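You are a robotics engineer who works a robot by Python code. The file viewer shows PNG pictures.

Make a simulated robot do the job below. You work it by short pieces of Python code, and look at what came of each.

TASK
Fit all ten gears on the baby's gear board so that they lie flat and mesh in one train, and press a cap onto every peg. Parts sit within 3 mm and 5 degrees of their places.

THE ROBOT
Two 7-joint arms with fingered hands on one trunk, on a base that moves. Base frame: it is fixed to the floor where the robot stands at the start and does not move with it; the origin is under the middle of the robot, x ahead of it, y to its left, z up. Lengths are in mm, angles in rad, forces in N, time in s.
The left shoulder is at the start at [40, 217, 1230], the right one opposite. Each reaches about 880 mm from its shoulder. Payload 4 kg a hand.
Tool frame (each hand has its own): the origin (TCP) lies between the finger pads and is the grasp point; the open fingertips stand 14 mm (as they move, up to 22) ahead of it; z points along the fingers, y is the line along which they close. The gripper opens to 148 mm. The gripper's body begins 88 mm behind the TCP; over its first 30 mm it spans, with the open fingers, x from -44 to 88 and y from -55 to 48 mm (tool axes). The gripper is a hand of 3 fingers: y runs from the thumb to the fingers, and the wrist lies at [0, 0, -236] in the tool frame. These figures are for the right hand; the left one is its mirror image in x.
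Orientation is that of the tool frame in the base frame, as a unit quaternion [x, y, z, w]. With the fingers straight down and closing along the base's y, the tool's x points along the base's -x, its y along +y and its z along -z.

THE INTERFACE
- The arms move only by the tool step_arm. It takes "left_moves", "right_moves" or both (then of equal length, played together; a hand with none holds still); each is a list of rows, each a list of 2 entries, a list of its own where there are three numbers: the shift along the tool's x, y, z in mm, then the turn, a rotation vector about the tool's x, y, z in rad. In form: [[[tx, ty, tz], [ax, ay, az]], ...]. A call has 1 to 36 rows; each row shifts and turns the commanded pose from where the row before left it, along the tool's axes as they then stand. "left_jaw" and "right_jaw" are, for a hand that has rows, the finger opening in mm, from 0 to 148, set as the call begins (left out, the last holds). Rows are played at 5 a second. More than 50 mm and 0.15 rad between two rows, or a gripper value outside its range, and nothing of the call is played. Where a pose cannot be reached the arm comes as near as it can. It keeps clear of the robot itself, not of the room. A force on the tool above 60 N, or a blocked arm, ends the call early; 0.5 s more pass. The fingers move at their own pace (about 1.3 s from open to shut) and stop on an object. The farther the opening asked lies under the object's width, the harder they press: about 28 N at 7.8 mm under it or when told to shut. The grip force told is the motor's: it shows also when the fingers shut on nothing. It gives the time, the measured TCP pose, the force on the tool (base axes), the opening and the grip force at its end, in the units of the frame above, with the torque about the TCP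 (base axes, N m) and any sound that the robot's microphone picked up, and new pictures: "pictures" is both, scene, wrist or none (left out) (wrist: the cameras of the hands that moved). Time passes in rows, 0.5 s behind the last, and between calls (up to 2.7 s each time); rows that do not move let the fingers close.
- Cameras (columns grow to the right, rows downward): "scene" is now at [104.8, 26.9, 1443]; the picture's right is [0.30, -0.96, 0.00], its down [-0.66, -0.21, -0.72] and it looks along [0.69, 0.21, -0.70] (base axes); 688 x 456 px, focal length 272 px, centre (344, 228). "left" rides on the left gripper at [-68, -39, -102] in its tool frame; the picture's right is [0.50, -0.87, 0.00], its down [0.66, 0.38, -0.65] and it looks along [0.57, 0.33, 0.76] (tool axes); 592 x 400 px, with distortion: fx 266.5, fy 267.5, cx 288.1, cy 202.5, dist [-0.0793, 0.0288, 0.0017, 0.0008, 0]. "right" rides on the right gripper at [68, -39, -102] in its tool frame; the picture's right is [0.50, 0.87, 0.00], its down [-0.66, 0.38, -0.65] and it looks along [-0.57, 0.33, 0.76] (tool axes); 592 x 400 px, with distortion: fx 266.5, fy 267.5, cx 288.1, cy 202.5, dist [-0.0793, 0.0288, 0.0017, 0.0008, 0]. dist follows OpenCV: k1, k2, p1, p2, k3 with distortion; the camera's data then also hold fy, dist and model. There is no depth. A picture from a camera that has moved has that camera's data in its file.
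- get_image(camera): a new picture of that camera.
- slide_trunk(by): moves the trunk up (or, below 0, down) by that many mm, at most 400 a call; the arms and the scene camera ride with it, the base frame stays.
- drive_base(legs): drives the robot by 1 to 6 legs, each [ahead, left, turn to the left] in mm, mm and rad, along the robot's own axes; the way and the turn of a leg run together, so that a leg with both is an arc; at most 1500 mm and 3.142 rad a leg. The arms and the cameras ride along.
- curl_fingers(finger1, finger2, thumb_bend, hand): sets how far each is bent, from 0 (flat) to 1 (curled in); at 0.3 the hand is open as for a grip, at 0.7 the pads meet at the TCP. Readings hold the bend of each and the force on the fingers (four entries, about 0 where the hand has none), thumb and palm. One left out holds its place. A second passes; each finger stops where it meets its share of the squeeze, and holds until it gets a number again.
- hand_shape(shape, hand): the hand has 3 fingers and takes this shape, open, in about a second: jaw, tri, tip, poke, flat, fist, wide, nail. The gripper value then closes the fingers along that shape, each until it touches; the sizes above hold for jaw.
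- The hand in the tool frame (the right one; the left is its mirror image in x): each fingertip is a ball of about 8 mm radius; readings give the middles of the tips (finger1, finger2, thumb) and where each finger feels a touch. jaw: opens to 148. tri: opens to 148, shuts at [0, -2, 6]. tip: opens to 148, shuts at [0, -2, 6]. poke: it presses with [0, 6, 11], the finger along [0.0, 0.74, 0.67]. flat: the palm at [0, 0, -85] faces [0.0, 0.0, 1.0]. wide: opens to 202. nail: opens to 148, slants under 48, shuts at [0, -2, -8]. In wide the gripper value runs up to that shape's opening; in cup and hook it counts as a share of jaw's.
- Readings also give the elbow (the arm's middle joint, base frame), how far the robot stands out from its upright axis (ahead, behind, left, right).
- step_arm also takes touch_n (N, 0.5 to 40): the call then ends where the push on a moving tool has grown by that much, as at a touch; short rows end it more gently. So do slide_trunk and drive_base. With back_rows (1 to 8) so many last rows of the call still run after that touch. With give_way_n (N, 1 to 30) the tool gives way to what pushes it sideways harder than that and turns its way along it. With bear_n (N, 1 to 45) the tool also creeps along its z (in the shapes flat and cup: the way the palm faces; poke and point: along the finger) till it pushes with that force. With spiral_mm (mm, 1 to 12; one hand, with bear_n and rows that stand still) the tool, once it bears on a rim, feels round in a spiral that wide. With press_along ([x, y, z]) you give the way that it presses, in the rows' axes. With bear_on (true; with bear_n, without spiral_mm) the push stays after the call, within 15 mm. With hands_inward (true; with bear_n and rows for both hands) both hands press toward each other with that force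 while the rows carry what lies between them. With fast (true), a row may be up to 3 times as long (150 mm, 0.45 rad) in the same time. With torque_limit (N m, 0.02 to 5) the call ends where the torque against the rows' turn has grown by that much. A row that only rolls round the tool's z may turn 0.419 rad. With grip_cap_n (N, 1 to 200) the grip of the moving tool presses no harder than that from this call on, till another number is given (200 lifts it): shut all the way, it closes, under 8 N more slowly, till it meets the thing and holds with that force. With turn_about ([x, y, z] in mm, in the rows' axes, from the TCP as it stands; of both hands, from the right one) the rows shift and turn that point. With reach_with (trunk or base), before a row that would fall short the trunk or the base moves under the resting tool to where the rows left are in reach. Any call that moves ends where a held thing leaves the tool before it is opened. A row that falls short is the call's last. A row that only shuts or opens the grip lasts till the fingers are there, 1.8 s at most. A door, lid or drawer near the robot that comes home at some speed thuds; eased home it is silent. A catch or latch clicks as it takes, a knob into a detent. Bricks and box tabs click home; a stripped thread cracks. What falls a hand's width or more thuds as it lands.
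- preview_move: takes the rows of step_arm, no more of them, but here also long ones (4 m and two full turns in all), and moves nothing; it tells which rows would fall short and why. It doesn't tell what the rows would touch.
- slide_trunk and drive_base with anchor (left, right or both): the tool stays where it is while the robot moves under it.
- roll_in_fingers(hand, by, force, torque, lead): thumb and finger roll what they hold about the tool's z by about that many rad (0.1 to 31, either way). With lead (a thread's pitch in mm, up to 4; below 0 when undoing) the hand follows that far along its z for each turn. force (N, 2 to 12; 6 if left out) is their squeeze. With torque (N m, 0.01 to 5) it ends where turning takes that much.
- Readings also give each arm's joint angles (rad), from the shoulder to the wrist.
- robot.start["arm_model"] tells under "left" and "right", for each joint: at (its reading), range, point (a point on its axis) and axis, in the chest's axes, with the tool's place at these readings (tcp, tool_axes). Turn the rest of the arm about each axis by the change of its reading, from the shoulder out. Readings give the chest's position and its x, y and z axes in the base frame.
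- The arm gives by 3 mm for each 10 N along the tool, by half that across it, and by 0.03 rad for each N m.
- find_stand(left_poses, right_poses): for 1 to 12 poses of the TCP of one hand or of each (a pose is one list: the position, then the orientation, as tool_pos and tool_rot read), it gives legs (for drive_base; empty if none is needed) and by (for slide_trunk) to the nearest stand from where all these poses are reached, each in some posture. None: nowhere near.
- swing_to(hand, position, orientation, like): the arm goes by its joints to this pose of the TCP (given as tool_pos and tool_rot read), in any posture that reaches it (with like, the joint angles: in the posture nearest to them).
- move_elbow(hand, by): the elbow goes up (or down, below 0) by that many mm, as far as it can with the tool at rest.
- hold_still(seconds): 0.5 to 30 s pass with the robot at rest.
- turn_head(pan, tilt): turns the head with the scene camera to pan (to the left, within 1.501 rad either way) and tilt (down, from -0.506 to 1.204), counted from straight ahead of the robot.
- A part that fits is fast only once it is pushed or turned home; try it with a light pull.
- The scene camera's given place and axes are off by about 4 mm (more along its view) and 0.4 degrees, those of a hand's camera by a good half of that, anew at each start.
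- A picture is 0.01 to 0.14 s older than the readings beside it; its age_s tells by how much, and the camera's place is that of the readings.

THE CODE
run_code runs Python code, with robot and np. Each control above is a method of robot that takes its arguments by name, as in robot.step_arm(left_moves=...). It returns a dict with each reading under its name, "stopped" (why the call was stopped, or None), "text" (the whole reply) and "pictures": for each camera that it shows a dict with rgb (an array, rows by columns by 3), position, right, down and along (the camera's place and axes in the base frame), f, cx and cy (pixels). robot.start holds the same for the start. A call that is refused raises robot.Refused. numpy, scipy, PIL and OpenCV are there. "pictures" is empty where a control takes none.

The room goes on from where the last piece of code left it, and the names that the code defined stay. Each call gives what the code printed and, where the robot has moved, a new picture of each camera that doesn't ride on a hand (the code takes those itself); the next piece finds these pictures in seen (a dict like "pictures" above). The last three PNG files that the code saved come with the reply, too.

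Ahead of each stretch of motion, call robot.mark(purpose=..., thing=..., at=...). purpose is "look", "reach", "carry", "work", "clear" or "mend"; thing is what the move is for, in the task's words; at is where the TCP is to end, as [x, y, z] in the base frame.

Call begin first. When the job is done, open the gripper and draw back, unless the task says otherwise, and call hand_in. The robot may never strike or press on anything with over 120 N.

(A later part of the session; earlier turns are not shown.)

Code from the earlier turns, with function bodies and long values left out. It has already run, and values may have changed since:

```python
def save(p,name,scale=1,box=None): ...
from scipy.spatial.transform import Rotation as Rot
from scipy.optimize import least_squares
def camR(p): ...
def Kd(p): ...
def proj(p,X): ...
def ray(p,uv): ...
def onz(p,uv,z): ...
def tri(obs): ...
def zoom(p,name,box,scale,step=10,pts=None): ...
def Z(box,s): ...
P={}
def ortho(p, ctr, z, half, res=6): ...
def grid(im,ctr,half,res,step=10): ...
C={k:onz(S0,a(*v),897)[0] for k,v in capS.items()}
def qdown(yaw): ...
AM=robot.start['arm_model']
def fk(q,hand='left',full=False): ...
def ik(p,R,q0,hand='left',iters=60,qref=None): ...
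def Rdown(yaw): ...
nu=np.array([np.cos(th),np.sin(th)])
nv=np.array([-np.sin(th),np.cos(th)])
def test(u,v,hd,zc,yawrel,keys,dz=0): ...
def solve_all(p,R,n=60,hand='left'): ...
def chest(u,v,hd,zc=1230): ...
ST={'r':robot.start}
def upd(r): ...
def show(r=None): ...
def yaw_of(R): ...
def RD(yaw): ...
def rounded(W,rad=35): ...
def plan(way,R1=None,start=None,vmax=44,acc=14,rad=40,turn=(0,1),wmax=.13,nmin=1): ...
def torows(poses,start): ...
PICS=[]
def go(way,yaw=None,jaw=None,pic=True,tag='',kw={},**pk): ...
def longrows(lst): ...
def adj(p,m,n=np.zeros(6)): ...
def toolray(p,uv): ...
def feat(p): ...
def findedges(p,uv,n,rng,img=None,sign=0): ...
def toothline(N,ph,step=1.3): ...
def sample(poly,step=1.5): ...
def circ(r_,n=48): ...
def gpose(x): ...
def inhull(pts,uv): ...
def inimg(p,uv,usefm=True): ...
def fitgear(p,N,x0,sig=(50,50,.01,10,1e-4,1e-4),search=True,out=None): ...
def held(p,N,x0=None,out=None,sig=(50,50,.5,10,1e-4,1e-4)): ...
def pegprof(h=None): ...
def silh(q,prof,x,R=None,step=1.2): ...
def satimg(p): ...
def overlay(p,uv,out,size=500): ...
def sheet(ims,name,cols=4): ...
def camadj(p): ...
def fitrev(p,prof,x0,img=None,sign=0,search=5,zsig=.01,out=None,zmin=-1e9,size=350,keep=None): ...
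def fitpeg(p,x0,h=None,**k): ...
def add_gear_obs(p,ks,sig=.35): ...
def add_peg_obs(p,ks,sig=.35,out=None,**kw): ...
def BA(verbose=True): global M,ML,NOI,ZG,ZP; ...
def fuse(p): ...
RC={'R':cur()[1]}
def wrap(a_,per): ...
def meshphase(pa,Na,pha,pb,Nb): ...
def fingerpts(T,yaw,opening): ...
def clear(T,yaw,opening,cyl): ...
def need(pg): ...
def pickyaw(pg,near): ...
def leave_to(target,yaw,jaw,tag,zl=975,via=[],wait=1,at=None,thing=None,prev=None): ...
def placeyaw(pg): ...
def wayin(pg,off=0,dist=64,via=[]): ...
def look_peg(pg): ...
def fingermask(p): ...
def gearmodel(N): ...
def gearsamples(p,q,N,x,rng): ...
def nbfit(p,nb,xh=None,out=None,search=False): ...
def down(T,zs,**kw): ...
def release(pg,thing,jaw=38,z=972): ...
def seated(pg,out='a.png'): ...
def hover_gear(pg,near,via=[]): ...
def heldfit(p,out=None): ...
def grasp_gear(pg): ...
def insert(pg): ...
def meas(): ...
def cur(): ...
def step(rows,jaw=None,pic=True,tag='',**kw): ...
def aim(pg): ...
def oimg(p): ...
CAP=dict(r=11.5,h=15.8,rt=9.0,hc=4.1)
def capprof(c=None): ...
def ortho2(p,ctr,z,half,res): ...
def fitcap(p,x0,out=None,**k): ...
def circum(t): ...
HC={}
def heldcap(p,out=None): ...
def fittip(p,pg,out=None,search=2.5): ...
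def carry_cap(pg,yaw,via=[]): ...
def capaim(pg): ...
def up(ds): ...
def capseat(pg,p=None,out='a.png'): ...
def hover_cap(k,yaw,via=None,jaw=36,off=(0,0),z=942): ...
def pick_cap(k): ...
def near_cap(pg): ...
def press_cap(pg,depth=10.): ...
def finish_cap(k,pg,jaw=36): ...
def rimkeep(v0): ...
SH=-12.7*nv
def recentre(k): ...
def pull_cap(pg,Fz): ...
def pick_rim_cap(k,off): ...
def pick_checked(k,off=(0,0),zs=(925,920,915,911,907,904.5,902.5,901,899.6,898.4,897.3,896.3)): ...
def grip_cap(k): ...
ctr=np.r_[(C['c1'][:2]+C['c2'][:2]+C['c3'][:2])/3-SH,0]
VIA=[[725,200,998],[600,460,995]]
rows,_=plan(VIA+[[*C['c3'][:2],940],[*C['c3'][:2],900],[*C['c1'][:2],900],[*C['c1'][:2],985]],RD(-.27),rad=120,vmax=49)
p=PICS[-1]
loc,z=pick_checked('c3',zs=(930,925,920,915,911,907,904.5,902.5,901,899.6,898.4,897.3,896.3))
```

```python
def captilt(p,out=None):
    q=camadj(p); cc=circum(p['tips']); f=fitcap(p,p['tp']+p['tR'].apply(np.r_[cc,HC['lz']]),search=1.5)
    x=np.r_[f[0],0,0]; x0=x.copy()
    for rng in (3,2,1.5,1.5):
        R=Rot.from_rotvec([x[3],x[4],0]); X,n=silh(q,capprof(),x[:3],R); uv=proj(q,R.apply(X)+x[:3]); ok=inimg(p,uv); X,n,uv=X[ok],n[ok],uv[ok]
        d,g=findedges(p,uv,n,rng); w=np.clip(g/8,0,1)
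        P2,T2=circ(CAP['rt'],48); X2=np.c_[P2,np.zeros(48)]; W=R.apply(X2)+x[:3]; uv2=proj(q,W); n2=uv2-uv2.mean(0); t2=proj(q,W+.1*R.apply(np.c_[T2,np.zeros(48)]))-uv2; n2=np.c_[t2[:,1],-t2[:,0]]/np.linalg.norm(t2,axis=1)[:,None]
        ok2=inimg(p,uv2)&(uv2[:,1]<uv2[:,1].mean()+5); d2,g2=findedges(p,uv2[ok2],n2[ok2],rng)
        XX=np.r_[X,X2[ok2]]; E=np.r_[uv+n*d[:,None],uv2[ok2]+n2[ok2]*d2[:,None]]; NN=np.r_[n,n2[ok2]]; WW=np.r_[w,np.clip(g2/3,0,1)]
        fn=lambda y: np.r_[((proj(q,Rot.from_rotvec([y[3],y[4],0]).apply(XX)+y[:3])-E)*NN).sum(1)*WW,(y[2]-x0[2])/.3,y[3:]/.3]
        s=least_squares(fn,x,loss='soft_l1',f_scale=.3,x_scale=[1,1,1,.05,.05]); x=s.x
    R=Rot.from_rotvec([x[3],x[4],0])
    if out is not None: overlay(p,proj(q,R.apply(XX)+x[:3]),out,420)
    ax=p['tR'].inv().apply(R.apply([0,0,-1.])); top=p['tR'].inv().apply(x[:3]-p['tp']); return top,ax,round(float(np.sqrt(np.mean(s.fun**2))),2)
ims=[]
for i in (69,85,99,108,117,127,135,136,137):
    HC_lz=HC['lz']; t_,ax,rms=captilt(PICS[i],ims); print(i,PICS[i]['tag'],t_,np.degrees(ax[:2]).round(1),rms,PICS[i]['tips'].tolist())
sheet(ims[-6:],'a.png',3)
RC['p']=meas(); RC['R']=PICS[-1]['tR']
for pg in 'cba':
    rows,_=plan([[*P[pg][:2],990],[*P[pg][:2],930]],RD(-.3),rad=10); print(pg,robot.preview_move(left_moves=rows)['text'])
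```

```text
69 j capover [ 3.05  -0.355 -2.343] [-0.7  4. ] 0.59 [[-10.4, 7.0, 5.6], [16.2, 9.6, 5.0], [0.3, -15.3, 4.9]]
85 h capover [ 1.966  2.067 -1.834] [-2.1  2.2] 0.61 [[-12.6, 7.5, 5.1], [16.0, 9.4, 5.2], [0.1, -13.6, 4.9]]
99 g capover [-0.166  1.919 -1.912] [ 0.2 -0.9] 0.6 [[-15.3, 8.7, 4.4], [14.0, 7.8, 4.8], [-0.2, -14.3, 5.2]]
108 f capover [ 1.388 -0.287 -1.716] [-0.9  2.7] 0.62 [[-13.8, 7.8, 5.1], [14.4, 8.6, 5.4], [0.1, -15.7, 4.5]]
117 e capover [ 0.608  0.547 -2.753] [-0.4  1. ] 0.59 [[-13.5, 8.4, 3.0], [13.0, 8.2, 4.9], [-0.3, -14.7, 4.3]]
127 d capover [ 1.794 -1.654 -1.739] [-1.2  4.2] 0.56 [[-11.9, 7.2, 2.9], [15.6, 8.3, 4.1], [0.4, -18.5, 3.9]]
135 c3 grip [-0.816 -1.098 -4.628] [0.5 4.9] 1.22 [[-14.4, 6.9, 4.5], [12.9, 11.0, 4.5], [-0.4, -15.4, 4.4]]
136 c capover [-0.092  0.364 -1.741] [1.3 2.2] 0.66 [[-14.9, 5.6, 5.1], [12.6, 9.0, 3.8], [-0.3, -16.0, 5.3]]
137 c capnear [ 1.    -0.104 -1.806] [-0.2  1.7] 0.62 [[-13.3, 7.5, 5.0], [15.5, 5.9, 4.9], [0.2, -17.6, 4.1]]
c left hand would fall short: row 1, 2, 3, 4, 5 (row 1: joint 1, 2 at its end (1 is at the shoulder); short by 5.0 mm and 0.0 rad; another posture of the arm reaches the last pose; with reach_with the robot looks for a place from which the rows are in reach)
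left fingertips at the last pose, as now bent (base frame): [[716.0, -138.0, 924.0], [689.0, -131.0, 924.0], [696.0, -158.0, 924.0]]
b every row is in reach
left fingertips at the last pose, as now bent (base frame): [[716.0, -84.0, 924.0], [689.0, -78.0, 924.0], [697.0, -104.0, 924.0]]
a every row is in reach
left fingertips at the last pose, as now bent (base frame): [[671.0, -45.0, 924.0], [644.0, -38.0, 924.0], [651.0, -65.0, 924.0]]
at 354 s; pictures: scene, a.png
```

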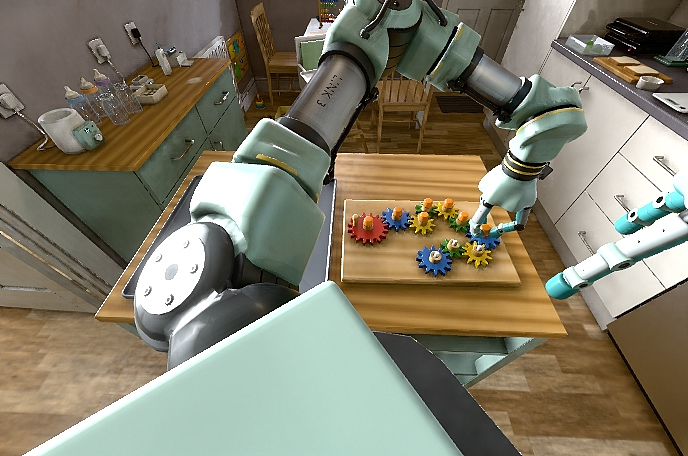

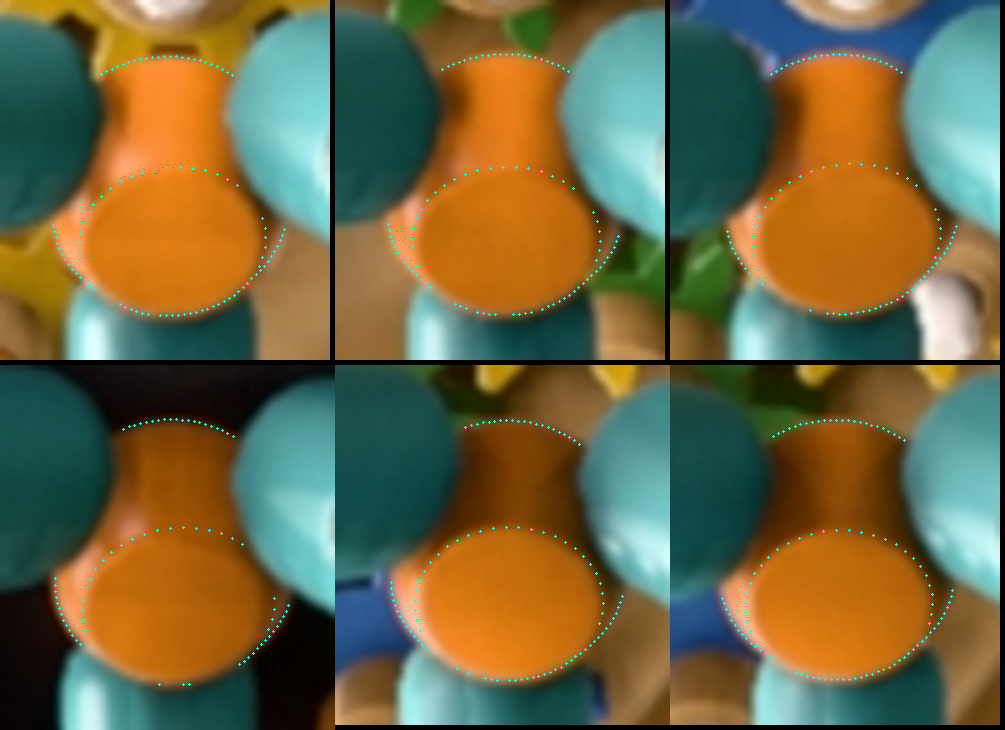

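```python
RC['p']=meas(); RC['R']=Rot.from_rotvec(.5*(PICS[-1]['tR']*RD(-.3).inv()).as_rotvec())*RD(-.3)
heldcap(PICS[-1]); T=P['b'][:2]-RD(-.3).apply(HC['loc'])[:2]
robot.mark(purpose='carry',thing='cap',at=[float(T[0]),float(T[1]),941.])
r=go([[*T,994],[*T,987]],-.3,tag='b capover',rad=10,vmax=20,acc=8)
p=PICS[-1]; ims=[]; heldcap(p,ims); f=fittip(p,'b',ims); print('   peg',f,'was',P['b']); sheet(ims,'a.png'); save(p,'l.png',2); HC['pegseen']=f[0]; HC['yaw']=-.3
print(r['left_finger forces'],r['left_fingertips'])
rows,_=plan([[*T,930]],RD(-.3),rad=10); print(robot.preview_move(left_moves=rows)['text'])
```

```text
cap in tool [ 1.02   0.211 -1.695] (0.68, 0.55, 0.07) tips [ 0.663 -1.171] tipz 4.7
t 355.8 stop None pos [701.8 -86.6 985.3] yaw -0.297 tilt [ 2. -2.] F [ 0.1 -0.3 -0.2] open 21.2 grip 20.0 q [-1.119  2.452  0.871  1.784 -1.665  1.325 -0.635] elb [ 676.  170. 1338.]
   pic 138 b capover [702.307 -87.27  985.959]
   meas-cmd [ 2.042  1.195 -1.041]
   cap in tool [ 0.605  0.332 -1.694] (0.63, 0.49, 0.16) tips [ 0.54  -1.091] tipz 4.6
   peg (array([699.915, -88.041, 938.87 ]), 0.2, 0.55, 0.46) was [699.353 -87.961 938.87 ]
[17.6, 17.4, 0.1, 0.1, 18.4, 0.0] [[-13.8, 5.8, 4.6], [12.5, 9.4, 4.6], [0.5, -17.0, 4.6]]
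every row is in reach
left fingertips at the last pose, as now bent (base frame): [[717.0, -87.0, 924.0], [692.0, -76.0, 924.0], [697.0, -104.0, 924.0]]
at 356 s; pictures: scene, a.png, l.png
```

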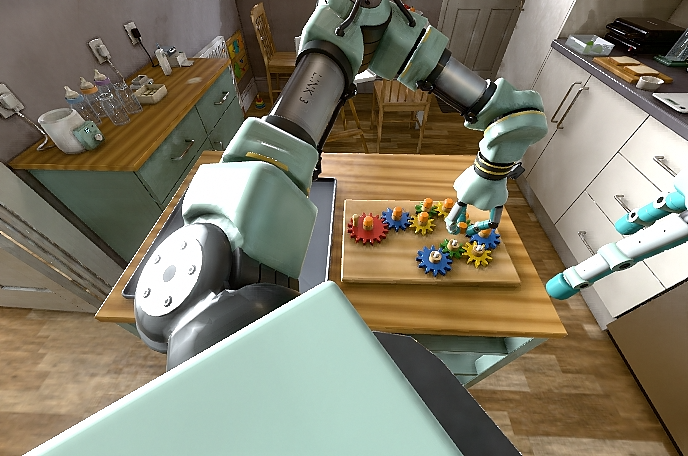

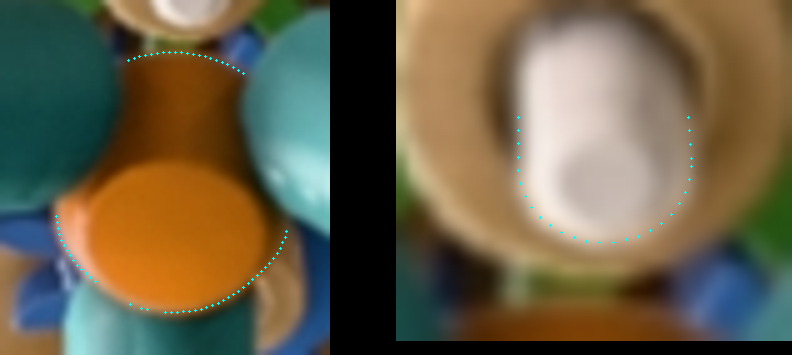

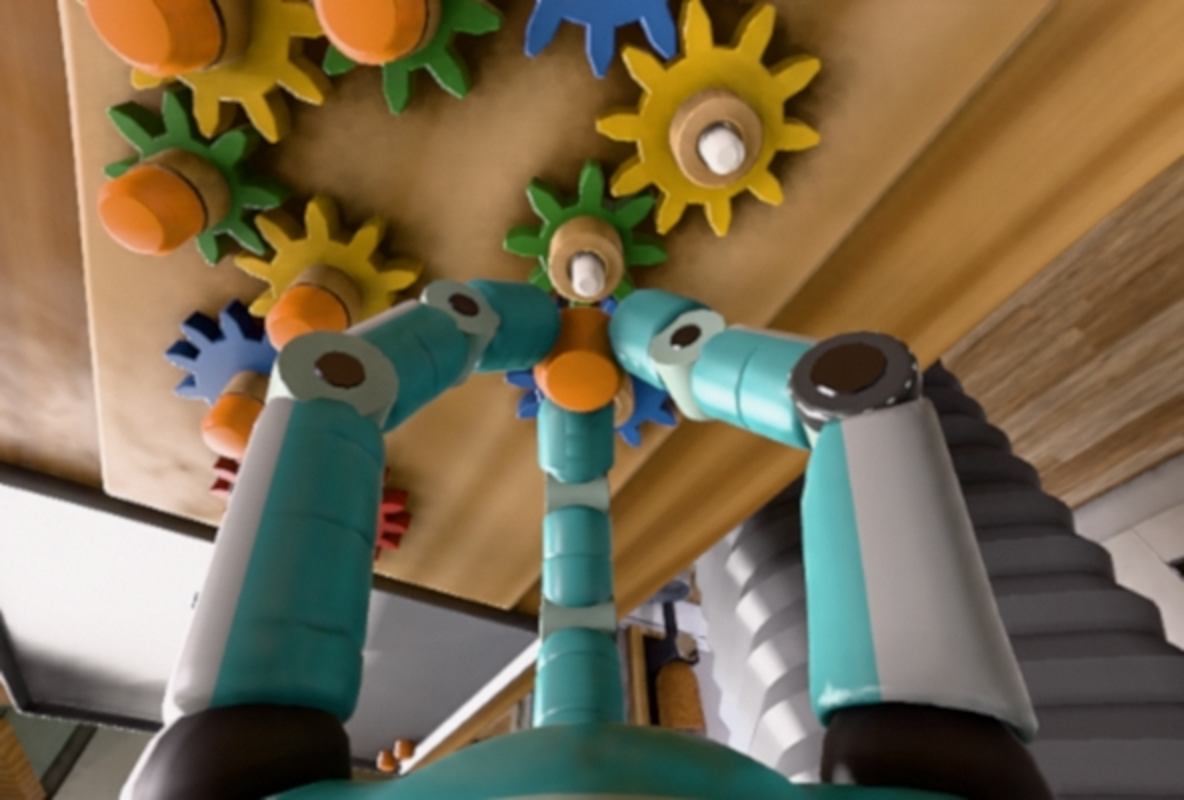

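```python
import inspect
print(cur()); print(HC)
```

```text
(array([700.878, -88.106, 986.688]), Rotation.from_matrix(array([[-0.956,  0.295,  0.   ],
                            [ 0.295,  0.956, -0.   ],
                            [-0.   , -0.   , -1.   ]])))
{'lz': np.float64(-1.6915459929428653), 'loc': array([ 0.605,  0.332, -1.694]), 'cc': array([ 0.54 , -1.091]), 'pegseen': array([699.915, -88.041, 938.87 ]), 'yaw': -0.3, 'T': array([ 699.285, -142.691])}
at 356 s; pictures: none, as the robot has not moved
```

```python
e=near_cap('b')
p=PICS[-1]; save(p,'l.png',2)
```

```text
t 357.0 stop None pos [701.1 -88.6 955.9] yaw -0.297 tilt [0. 0.] F [-0.1 -1.1 -0.4] open 20.7 grip 19.6 q [-1.166  2.475  0.827  1.778 -1.67   1.232 -0.583] elb [ 679.  160. 1325.]
   pic 139 b capnear [701.239 -89.284 955.741]
   meas-cmd [ 1.073 -1.208 -0.759]
   xy err [-1.073  1.208]
at 357 s; pictures: scene, l.png
```

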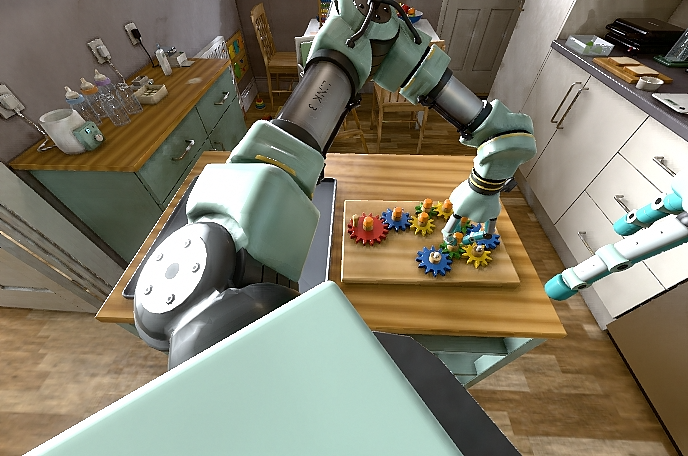

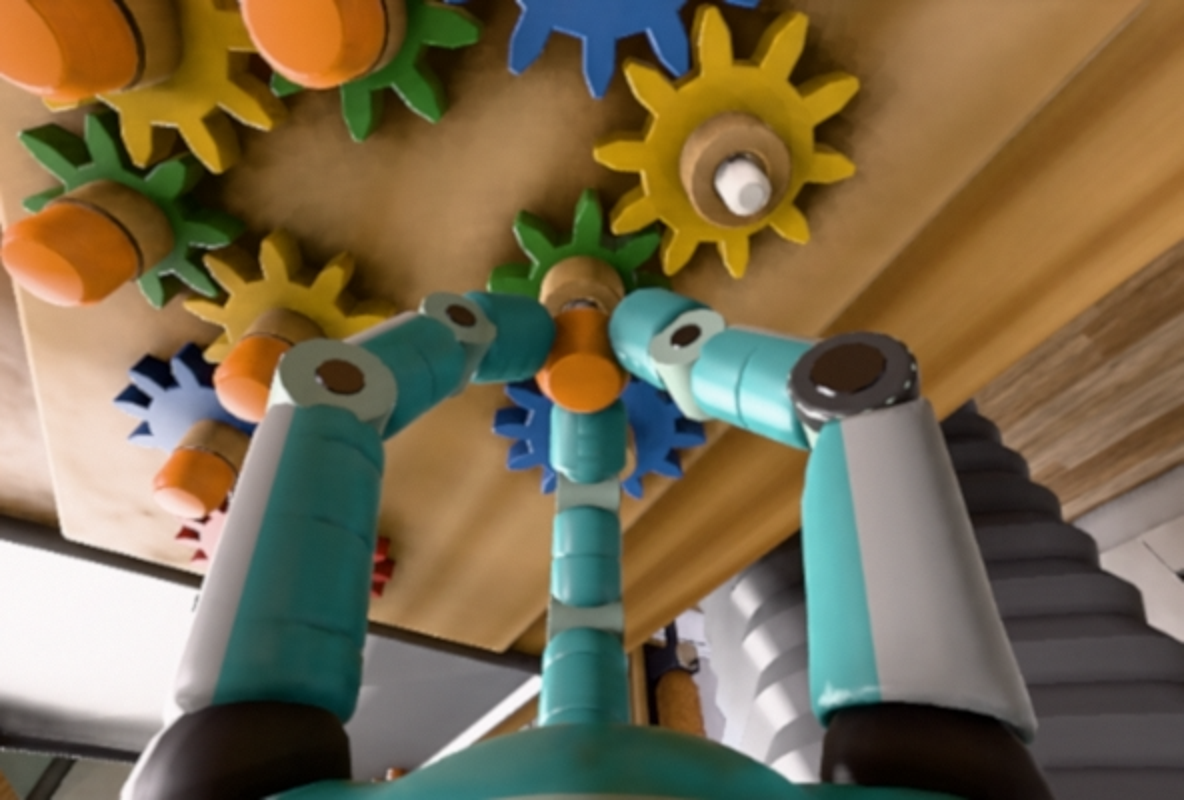

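```python
r=robot.get_image(camera='left'); print({k:v for k,v in r.items() if k not in ('pictures',)} if len(str(r['text']))<1500 else r['text'][:1500]); print(HC['T'],cur()[0],meas())
```

```text
{'stopped': None, 'text': 'taken', 'taken': ''}
[700.166 -88.076] [700.488 -88.438 956.272] [701.239 -89.284 955.741]
at 357 s; pictures: none, as the robot has not moved
```

```python
RC['p']=.7*RC['p']+.3*meas()
finish_cap('c3','b',jaw=33)
save(PICS[-1],'l.png',2)
```

```text
t 359.3 stop None pos [699.3 -87.9 937.5] yaw -0.293 tilt [ 3. -5.] F [-4.2  3.8 16.2] open 21.8 grip 27.5 q [-1.15   2.522  0.723  1.772 -1.6    1.103 -0.552] elb [ 677.  145. 1331.]
   >> ['heard: snap']
   pic 140 b cappress [699.409 -88.018 938.42 ]
   meas-cmd [-0.126 -0.512  2.652]
   snap True Fz 16.2 tipz 3.9
t 360.4 stop None pos [698.2 -87.7 939.8] yaw -0.297 tilt [-2.  0.] F [-2.9 -1.9 -3.3] open 21.7 grip 27.8 q [-1.14   2.52   0.719  1.782 -1.595  1.108 -0.553] elb [ 676.  149. 1333.]
   pic 141 b cappull [698.706 -87.604 939.98 ]
   meas-cmd [-0.979  0.899 -2.456]
   pull [-3.25, -1.28, -3.29]
t 363.2 stop None pos [700.5 -87.5 977.2] yaw -0.297 tilt [ 4. -3.] F [-0.3  0.   0. ] open 32.9 grip 0.0 q [-1.056  2.513  0.721  1.789 -1.546  1.171 -0.611] elb [ 666.  154. 1359.]
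   pic 142 b clear [700.498 -87.187 977.278]
   meas-cmd [ 0.671  0.762 -0.722]
   cap on b (array([698.677, -88.04 , 942.5  ]), 0.46, 1.0, 0.24) top z by peg axis 943.2 side err 0.5
at 363 s; pictures: scene, s.png, l.png
```

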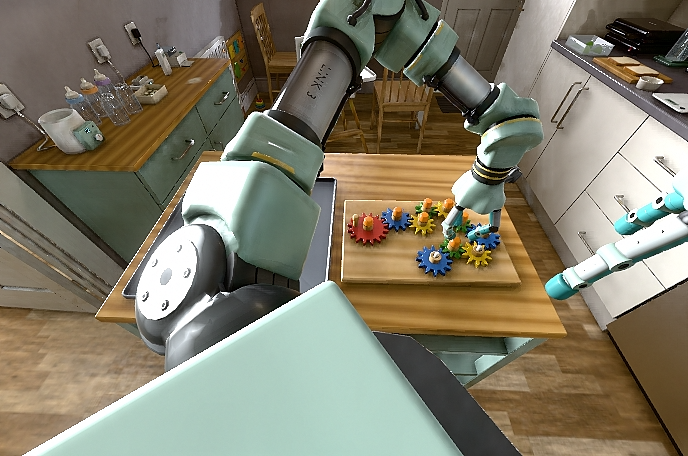

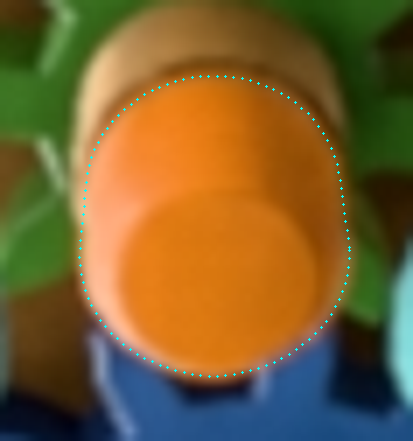

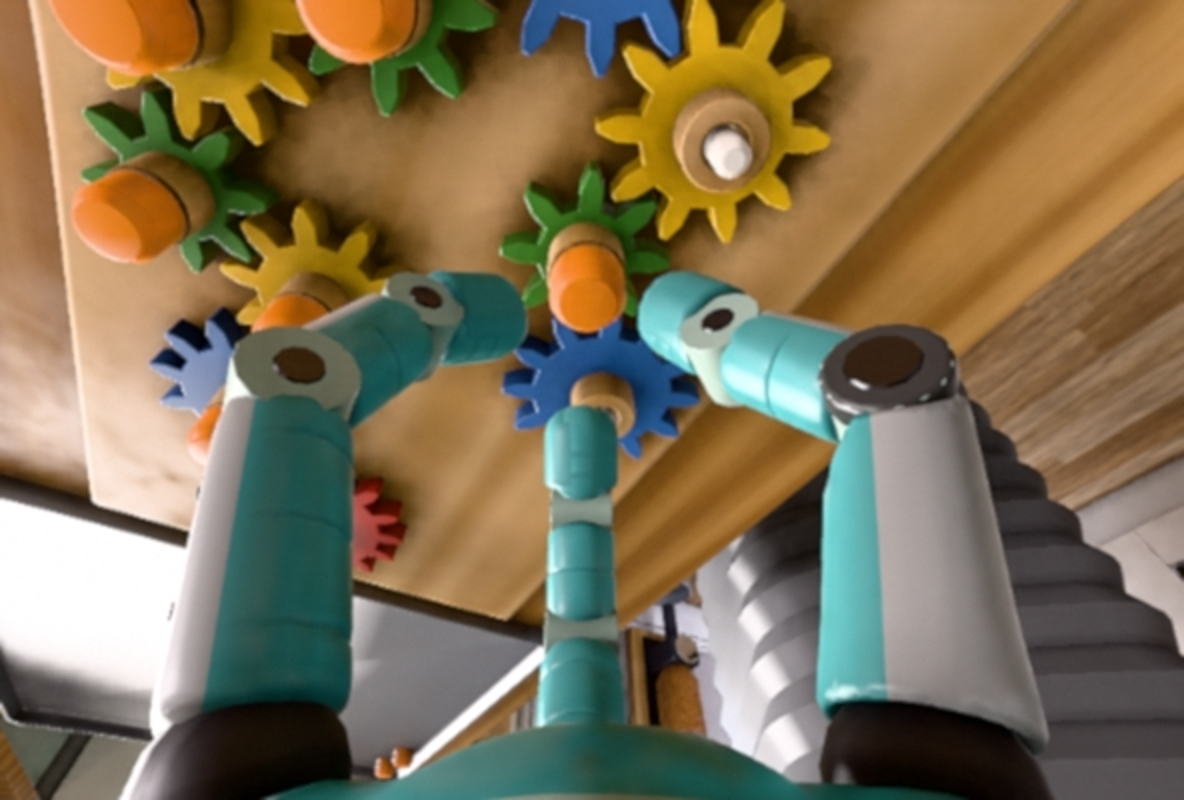

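```python
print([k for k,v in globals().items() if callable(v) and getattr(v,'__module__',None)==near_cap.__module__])
def pv(pts):
    poses=[(np.array(p,float),RD(y)) for p,y in pts]
    r=robot.preview_move(left_moves=torows(poses,cur())); return r['text']
out=[([725,200,998],-.28),([600,460,995],-.272),([*C['c2'][:2],975],-.272),([*C['c2'][:2],900],-.272),([*C['c2'][:2],985],-.272),([600,460,995],-.272),([715,200,1000],-.272)]
for pg in 'ac':
  for yaw in (-.3,-.9,.3):
    print(pg,yaw,pv(out+[([*P[pg][:2],990],yaw),([*P[pg][:2],932],yaw)])[:600])
print(C['c1'],C['c2'],nu,nv)
```

```text
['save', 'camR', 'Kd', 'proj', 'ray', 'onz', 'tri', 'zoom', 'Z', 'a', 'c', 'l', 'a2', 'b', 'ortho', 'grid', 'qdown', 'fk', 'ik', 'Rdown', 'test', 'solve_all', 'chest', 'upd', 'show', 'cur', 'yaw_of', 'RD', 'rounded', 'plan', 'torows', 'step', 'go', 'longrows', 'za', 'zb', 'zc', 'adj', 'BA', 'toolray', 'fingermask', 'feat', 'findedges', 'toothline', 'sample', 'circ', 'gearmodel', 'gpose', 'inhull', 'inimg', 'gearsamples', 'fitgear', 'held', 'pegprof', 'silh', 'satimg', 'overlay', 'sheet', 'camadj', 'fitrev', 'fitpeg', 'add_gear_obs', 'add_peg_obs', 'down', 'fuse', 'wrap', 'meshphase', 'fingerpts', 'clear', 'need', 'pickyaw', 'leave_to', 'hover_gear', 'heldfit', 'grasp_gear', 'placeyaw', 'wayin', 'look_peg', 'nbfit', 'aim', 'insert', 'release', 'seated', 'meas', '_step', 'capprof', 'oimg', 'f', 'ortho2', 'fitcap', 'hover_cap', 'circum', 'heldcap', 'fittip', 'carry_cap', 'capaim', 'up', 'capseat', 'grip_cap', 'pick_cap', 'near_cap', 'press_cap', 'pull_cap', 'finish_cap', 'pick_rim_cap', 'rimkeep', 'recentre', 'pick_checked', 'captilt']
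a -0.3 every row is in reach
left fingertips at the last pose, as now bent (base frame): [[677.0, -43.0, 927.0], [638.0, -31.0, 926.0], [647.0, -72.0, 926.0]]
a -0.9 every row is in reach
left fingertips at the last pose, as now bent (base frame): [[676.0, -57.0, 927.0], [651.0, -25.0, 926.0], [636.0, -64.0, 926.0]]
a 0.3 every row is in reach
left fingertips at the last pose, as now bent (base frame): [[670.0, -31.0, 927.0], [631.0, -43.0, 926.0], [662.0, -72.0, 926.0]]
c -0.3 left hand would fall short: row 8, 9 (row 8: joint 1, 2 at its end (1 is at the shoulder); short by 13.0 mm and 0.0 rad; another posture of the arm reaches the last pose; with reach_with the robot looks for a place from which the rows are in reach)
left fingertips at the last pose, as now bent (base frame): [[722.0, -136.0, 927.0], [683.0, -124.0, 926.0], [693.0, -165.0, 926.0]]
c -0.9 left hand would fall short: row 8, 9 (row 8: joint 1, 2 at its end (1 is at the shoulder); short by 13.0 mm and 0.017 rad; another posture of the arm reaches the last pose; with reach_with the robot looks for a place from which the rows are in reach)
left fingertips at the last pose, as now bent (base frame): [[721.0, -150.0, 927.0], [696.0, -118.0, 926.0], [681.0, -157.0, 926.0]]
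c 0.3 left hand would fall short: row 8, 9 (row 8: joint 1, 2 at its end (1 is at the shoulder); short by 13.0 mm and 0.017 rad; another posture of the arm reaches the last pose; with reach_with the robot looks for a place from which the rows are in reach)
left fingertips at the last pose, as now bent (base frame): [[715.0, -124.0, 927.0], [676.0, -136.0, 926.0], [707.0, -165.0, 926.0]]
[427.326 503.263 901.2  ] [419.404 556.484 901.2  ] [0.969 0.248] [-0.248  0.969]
at 363 s; pictures: scene
```

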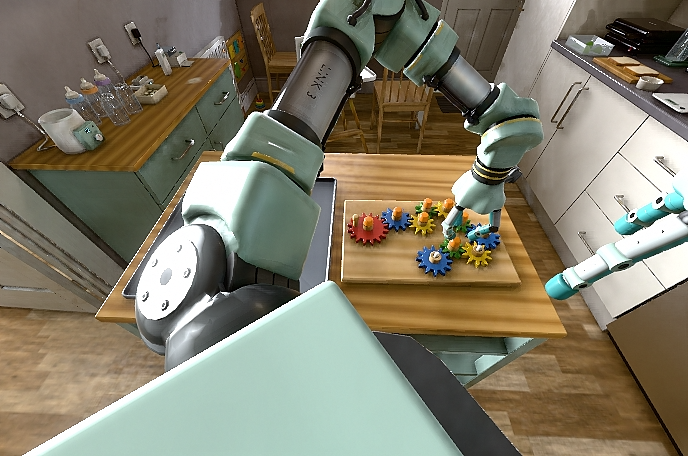

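```python
from scipy.optimize import minimize
r=ST['r']; ch=np.array(r['chest position']); Rc=np.array(r['chest axes']).T; qn=np.array(r['left_joint angles']); rg=np.array(AM['left']['range'])
def margin(p,yaw,q0,dz=0,dh=0):
    Rz=Rot.from_euler('z',dh).as_matrix(); Rcc=Rz@Rc
    pt=Rcc.T@(np.array(p)-ch-[0,0,dz]); Rt=Rcc.T@RD(yaw).as_matrix()
    def eq(x):
        pp,RR=fk(x[:7]); return np.r_[(pp-pt)/100,Rot.from_matrix(Rt@RR.T).as_rotvec()]
    def iq(x): return np.r_[x[:7]-rg[:,0]-x[7],rg[:,1]-x[:7]-x[7]]
    s=minimize(lambda x:-x[7]+.002*np.sum((x[:7]-q0)**2),np.r_[q0,0],constraints=[{'type':'eq','fun':eq},{'type':'ineq','fun':iq}],method='SLSQP',options={'maxiter':200})
    return s.x[7].round(3),s.x[:7].round(2),np.abs(eq(s.x)).max().round(4)
for dz in (100,50,0,-50,-100,-150):
    print(dz)
    for nm,p in [('c hi',[*P['c'][:2],990]),('c lo',[*P['c'][:2],932]),('a hi',[*P['a'][:2],990]),('a lo',[*P['a'][:2],932]),('b lo',[*P['b'][:2],932])]:
        print('  ',nm,margin(p,-.3,qn,dz))
for dh in (-.1,-.2,-.3):
    print('dh',dh,[margin([*P['c'][:2],z],-.3,qn,0,dh) for z in (990,932)])
```

```text
100
   c hi (np.float64(-0.133), array([-1.28,  2.7 ,  0.7 ,  1.57, -1.49,  1.  , -0.56]), np.float64(0.0))
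   c lo (np.float64(-0.216), array([-1.37,  2.78,  0.58,  1.49, -1.39,  0.82, -0.54]), np.float64(0.0))
   a hi (np.float64(0.011), array([-1.14,  2.55,  0.53,  1.98, -1.71,  0.84, -0.24]), np.float64(0.0))
   a lo (np.float64(-0.094), array([-1.25,  2.66,  0.42,  1.9 , -1.72,  0.63, -0.1 ]), np.float64(0.0))
   b lo (np.float64(-0.143), array([-1.29,  2.71,  0.46,  1.65, -1.42,  0.69, -0.46]), np.float64(0.0))
50
   c hi (np.float64(-0.074), array([-1.23,  2.64,  0.81,  1.61, -1.55,  1.17, -0.61]), np.float64(0.0))
   c lo (np.float64(-0.144), array([-1.3 ,  2.71,  0.69,  1.56, -1.48,  0.98, -0.56]), np.float64(0.0))
   a hi (np.float64(0.09), array([-1.06,  2.48,  0.63,  2.01, -1.69,  1.02, -0.35]), np.float64(0.0))
   a lo (np.float64(-0.003), array([-1.15,  2.57,  0.51,  1.97, -1.71,  0.81, -0.22]), np.float64(0.0))
   b lo (np.float64(-0.061), array([-1.21,  2.63,  0.56,  1.72, -1.5 ,  0.86, -0.5 ]), np.float64(0.0))
0
   c hi (np.float64(-0.027), array([-1.18,  2.59,  0.92,  1.62, -1.61,  1.34, -0.67]), np.float64(0.0))
   c lo (np.float64(-0.083), array([-1.23,  2.65,  0.79,  1.6 , -1.54,  1.14, -0.6 ]), np.float64(0.0))
   a hi (np.float64(0.154), array([-1.  ,  2.41,  0.74,  2.03, -1.67,  1.21, -0.45]), np.float64(0.0))
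   a lo (np.float64(0.078), array([-1.07,  2.49,  0.61,  2.01, -1.69,  0.99, -0.33]), np.float64(0.0))
   b lo (np.float64(0.01), array([-1.14,  2.56,  0.66,  1.76, -1.54,  1.04, -0.56]), np.float64(0.0))
-50
   c hi (np.float64(0.006), array([-1.15,  2.56,  1.04,  1.61, -1.66,  1.53, -0.75]), np.float64(0.0))
   c lo (np.float64(-0.034), array([-1.19,  2.6 ,  0.9 ,  1.62, -1.6 ,  1.31, -0.66]), np.float64(0.0))
   a hi (np.float64(0.202), array([-0.95,  2.36,  0.86,  2.01, -1.66,  1.4 , -0.56]), np.float64(0.0))
   a lo (np.float64(0.145), array([-1.01,  2.42,  0.72,  2.03, -1.67,  1.18, -0.44]), np.float64(0.0))
   b lo (np.float64(0.068), array([-1.08,  2.5 ,  0.77,  1.77, -1.58,  1.22, -0.63]), np.float64(0.0))
-100
   c hi (np.float64(0.025), array([-1.13,  2.54,  1.17,  1.57, -1.74,  1.73, -0.84]), np.float64(0.0))
   c lo (np.float64(0.002), array([-1.15,  2.56,  1.02,  1.61, -1.65,  1.5 , -0.73]), np.float64(0.0))
   a hi (np.float64(0.233), array([-0.92,  2.33,  1.  ,  1.98, -1.67,  1.6 , -0.66]), np.float64(0.0))
   a lo (np.float64(0.196), array([-0.96,  2.37,  0.84,  2.02, -1.66,  1.37, -0.54]), np.float64(0.0))
   b lo (np.float64(0.111), array([-1.04,  2.45,  0.89,  1.77, -1.62,  1.41, -0.71]), np.float64(0.0))
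-150
   c hi (np.float64(0.026), array([-1.13,  2.54,  1.32,  1.51, -1.85,  1.96, -0.95]), np.float64(0.0))
   c lo (np.float64(0.023), array([-1.13,  2.54,  1.14,  1.58, -1.72,  1.7 , -0.82]), np.float64(0.0))
   a hi (np.float64(0.245), array([-0.91,  2.32,  1.14,  1.92, -1.7 ,  1.81, -0.76]), np.float64(0.0))
   a lo (np.float64(0.229), array([-0.92,  2.34,  0.97,  1.98, -1.67,  1.57, -0.64]), np.float64(0.0))
   b lo (np.float64(0.139), array([-1.01,  2.43,  1.01,  1.73, -1.66,  1.61, -0.8 ]), np.float64(0.0))
dh -0.1 [(np.float64(0.073), array([-1.08,  2.49,  0.77,  1.72, -1.56,  1.25, -0.6 ]), np.float64(0.0)), (np.float64(0.007), array([-1.14,  2.56,  0.65,  1.7 , -1.5 ,  1.04, -0.53]), np.float64(0.0))]
dh -0.2 [(np.float64(0.176), array([-0.98,  2.39,  0.64,  1.81, -1.55,  1.2 , -0.55]), np.float64(0.0)), (np.float64(0.099), array([-1.05,  2.47,  0.51,  1.79, -1.49,  0.96, -0.46]), np.float64(0.0))]
dh -0.3 [(np.float64(0.289), array([-0.86,  2.28,  0.5 ,  1.9 , -1.57,  1.17, -0.5 ]), np.float64(0.0)), (np.float64(0.197), array([-0.96,  2.37,  0.37,  1.88, -1.51,  0.91, -0.4 ]), np.float64(0.0))]
at 363 s; pictures: none, as the robot has not moved
```

```python
hover_cap('c2',-0.272,via=VIA,jaw=30.5,off=.5*nu)
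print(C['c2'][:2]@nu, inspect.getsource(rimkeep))
```

```text
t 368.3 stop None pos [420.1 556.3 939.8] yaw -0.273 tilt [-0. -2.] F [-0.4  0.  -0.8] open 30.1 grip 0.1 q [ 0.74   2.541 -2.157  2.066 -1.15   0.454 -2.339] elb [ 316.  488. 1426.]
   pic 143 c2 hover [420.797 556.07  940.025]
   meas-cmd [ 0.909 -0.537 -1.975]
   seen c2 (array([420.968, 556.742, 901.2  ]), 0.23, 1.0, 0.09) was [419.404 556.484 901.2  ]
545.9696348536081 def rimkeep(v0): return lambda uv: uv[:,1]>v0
at 368 s; pictures: scene, h.png, l.png
```

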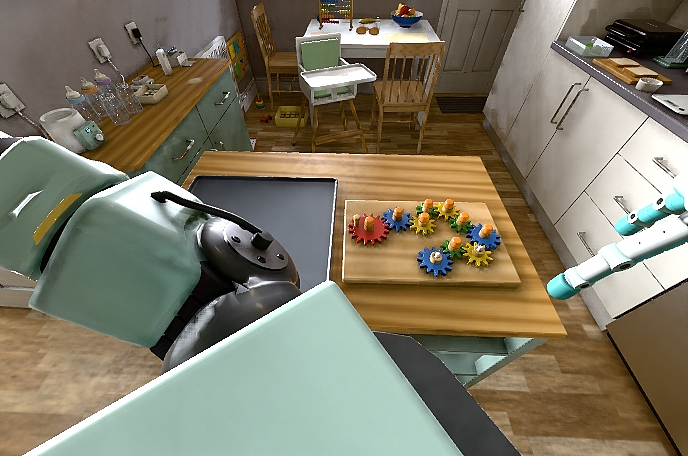

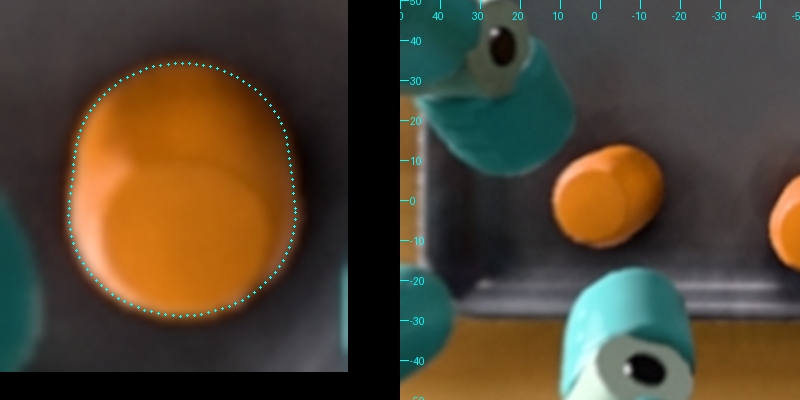

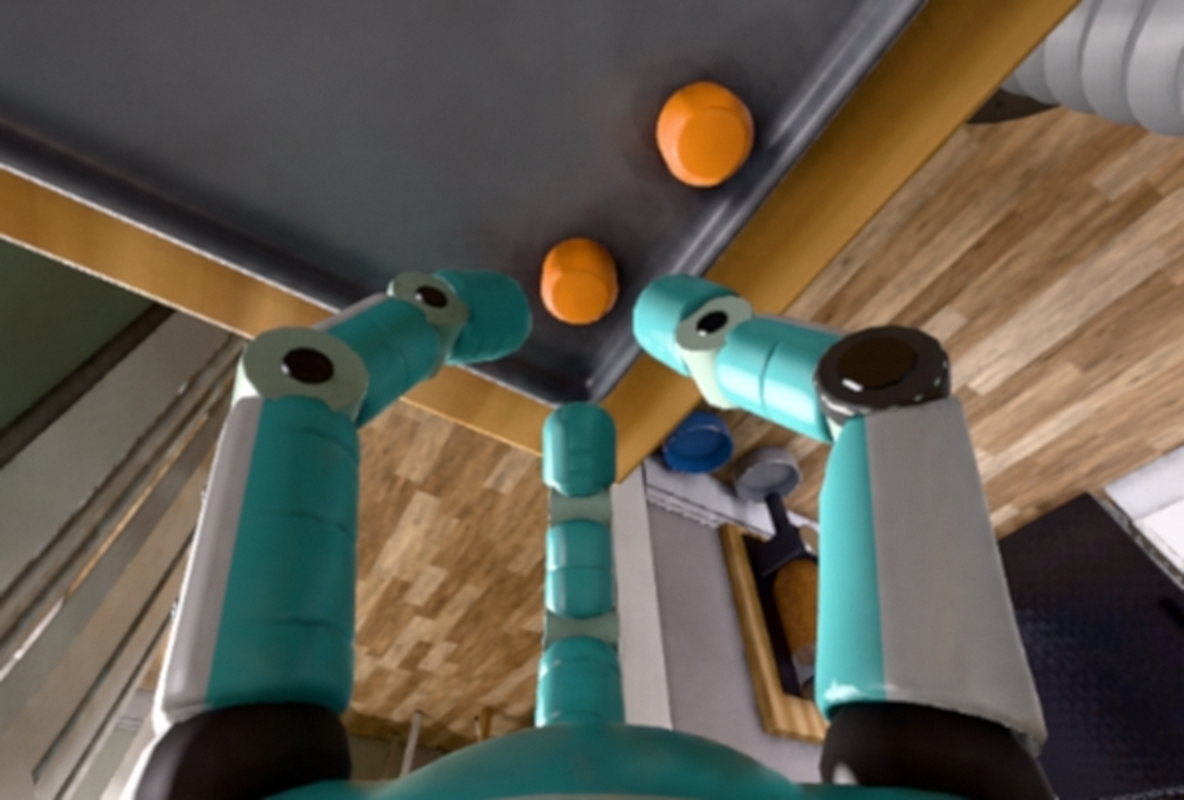

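```python
loc,z=pick_checked('c2',.3*nu); print(loc,z)
```

```text
t 371.8 stop stopped in row 12 (left hand): the force on the tool changed by as much as was asked; the commanded pose now lies on the row's line, as far along as the tool got pos [423.6 558.1 901.4] yaw -0.273 tilt [-0. -2.] F [-0.3  0.4  1.1] open 30.1 grip 0.1 q [ 0.778  2.429 -2.251  2.028 -1.178  0.332 -2.239] elb [ 340.  501. 1400.]
   pic 144 c2 touch [423.225 558.056 900.379]
   meas-cmd [1.966 1.24  4.079]
   cap rel [ 2.207 -2.021 -0.82 ] [0.9, 0.0, 0.0, 0.0, 0.1, 0.0]
[ 2.207 -2.021 -0.82 ] 900.3789611782532
at 372 s; pictures: scene, l.png
```

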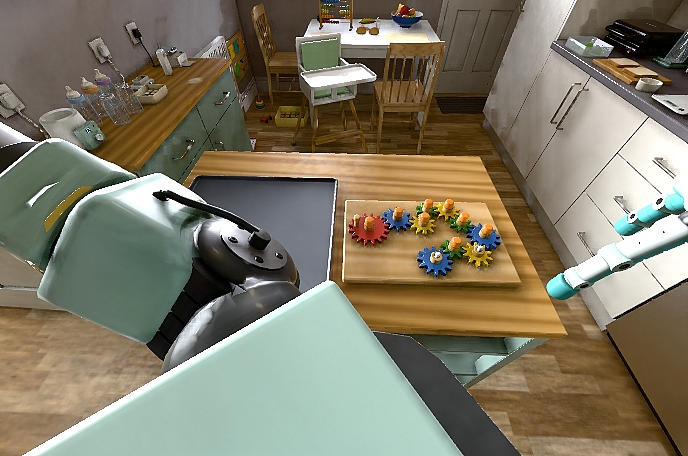

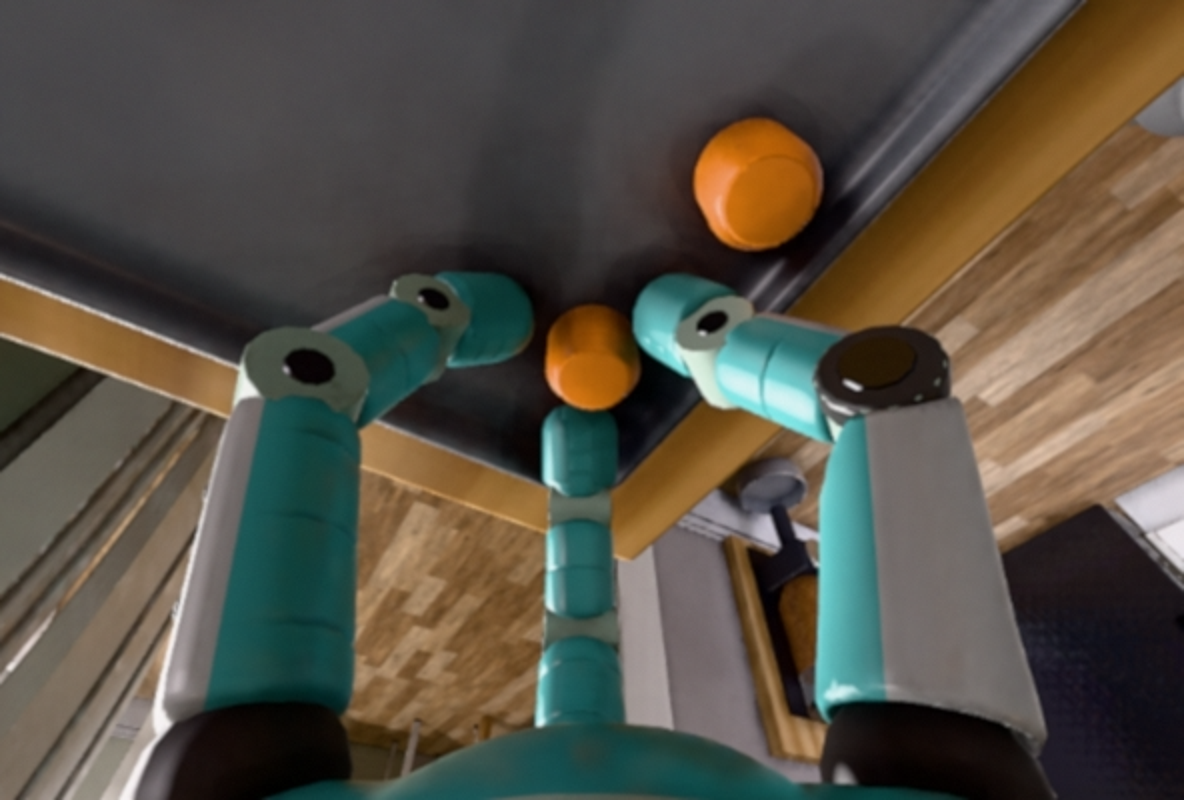

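```python
def edge(k,frac=.9,jaw=24,dz=0):
    p0,R0_=cur(); d=(C[k][:2]-meas()[:2])*frac
    poses=[(np.r_[p0[:2]+d*s,p0[2]+dz],R0_) for s in (.6,1,1)]
    r=step(torows(poses,(p0,R0_)),jaw=jaw,tag=k+' edge'); p=PICS[-1]
    f=fitcap(p,C[k],search=3); loc=p['tR'].inv().apply(f[0]-p['tp']); C[k]=f[0]; print('   cap rel',loc,f[1:],r['left_finger forces']); save(p,'l.png',2); return loc
loc=edge('c2',.85,25)
```

```text
t 372.9 stop None pos [420.8 556.7 900.7] yaw -0.273 tilt [-0. -2.] F [ 0.2 -0.8 -0.4] open 26.6 grip 5.1 q [ 0.777  2.429 -2.258  2.035 -1.182  0.319 -2.232] elb [ 340.  501. 1400.]
   pic 145 c2 edge [420.458 556.976 900.072]
   meas-cmd [-0.499  0.071 -0.307]
   cap rel [ 1.086 -0.606 -1.128] (0.35, 0.57, 0.45) [3.5, 3.7, 0.0, 0.0, 3.3, 0.0]
at 373 s; pictures: scene, l.png
```

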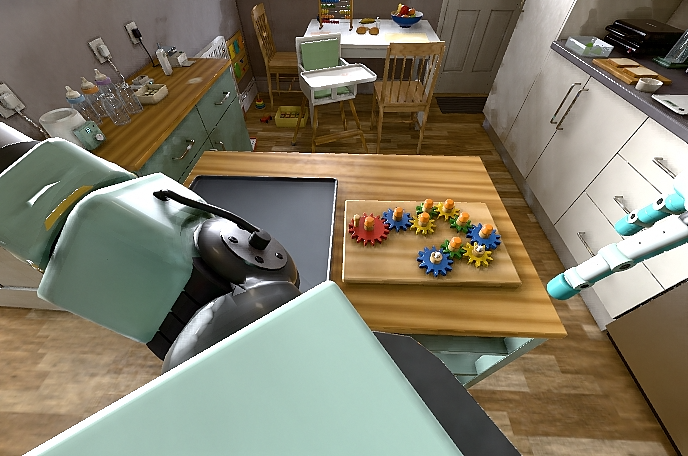

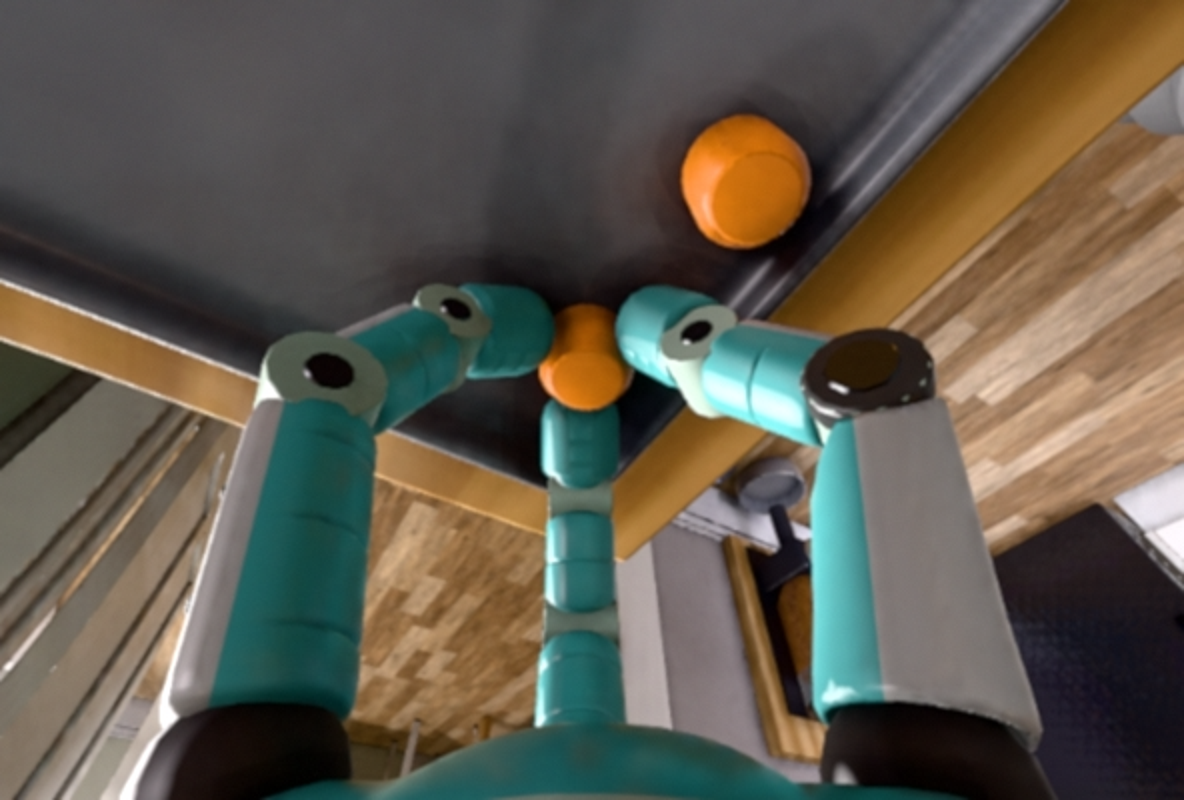

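```python
grip_cap('c2')
p0=cur()[0]
for via in ([[600,460,995],[715,200,1000]],[[520,600,995],[700,460,1000],[780,200,1000]],[[560,480,1060],[700,200,1080]]):
  for pg in 'c':
    pts=[([p0[0],p0[1],985],-.272)]+[(v,-.28) for v in via]+[([*P[pg][:2],990],-.3),([*P[pg][:2],932],-.3)]
    print(pg,via,pv(pts)[:200])
```

```text
t 374.1 stop None pos [420.8 556.7 900.7] yaw -0.273 tilt [-0. -2.] F [ 0.6 -0.3 -0.7] open 25.9 grip 28.2 q [ 0.777  2.429 -2.258  2.035 -1.182  0.319 -2.232] elb [ 340.  501. 1400.]
   pic 146 c2 grip [420.512 556.976 900.12 ]
   meas-cmd [-0.445  0.07  -0.259]
   forces [21.3, 21.9, 0.0, 0.0, 22.4, 0.1]
   cap in tool [ 2.037 -0.369 -1.484] (0.29, 0.52, 0.7) tips [ 0.594 -0.582] tipz 3.7
c [[600, 460, 995], [715, 200, 1000]] left hand would fall short: row 4, 5 (row 4: joint 1, 2 at its end (1 is at the shoulder); short by 13.0 mm and 0.0 rad; another posture of the arm reaches the last pose; with reach_with the robot loo
c [[520, 600, 995], [700, 460, 1000], [780, 200, 1000]] left hand would fall short: row 5, 6 (row 5: joint 1, 2 at its end (1 is at the shoulder); short by 15.0 mm and 0.0 rad; another posture of the arm reaches the last pose; with reach_with the robot loo
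c [[560, 480, 1060], [700, 200, 1080]] left hand would fall short: row 2, 3, 4, 5 (row 2: joint 2, 7 at its end (1 is at the shoulder); short by 43.0 mm and 0.0 rad; another posture of the arm reaches the last pose; with reach_with the rob
at 374 s; pictures: scene, g.png
```

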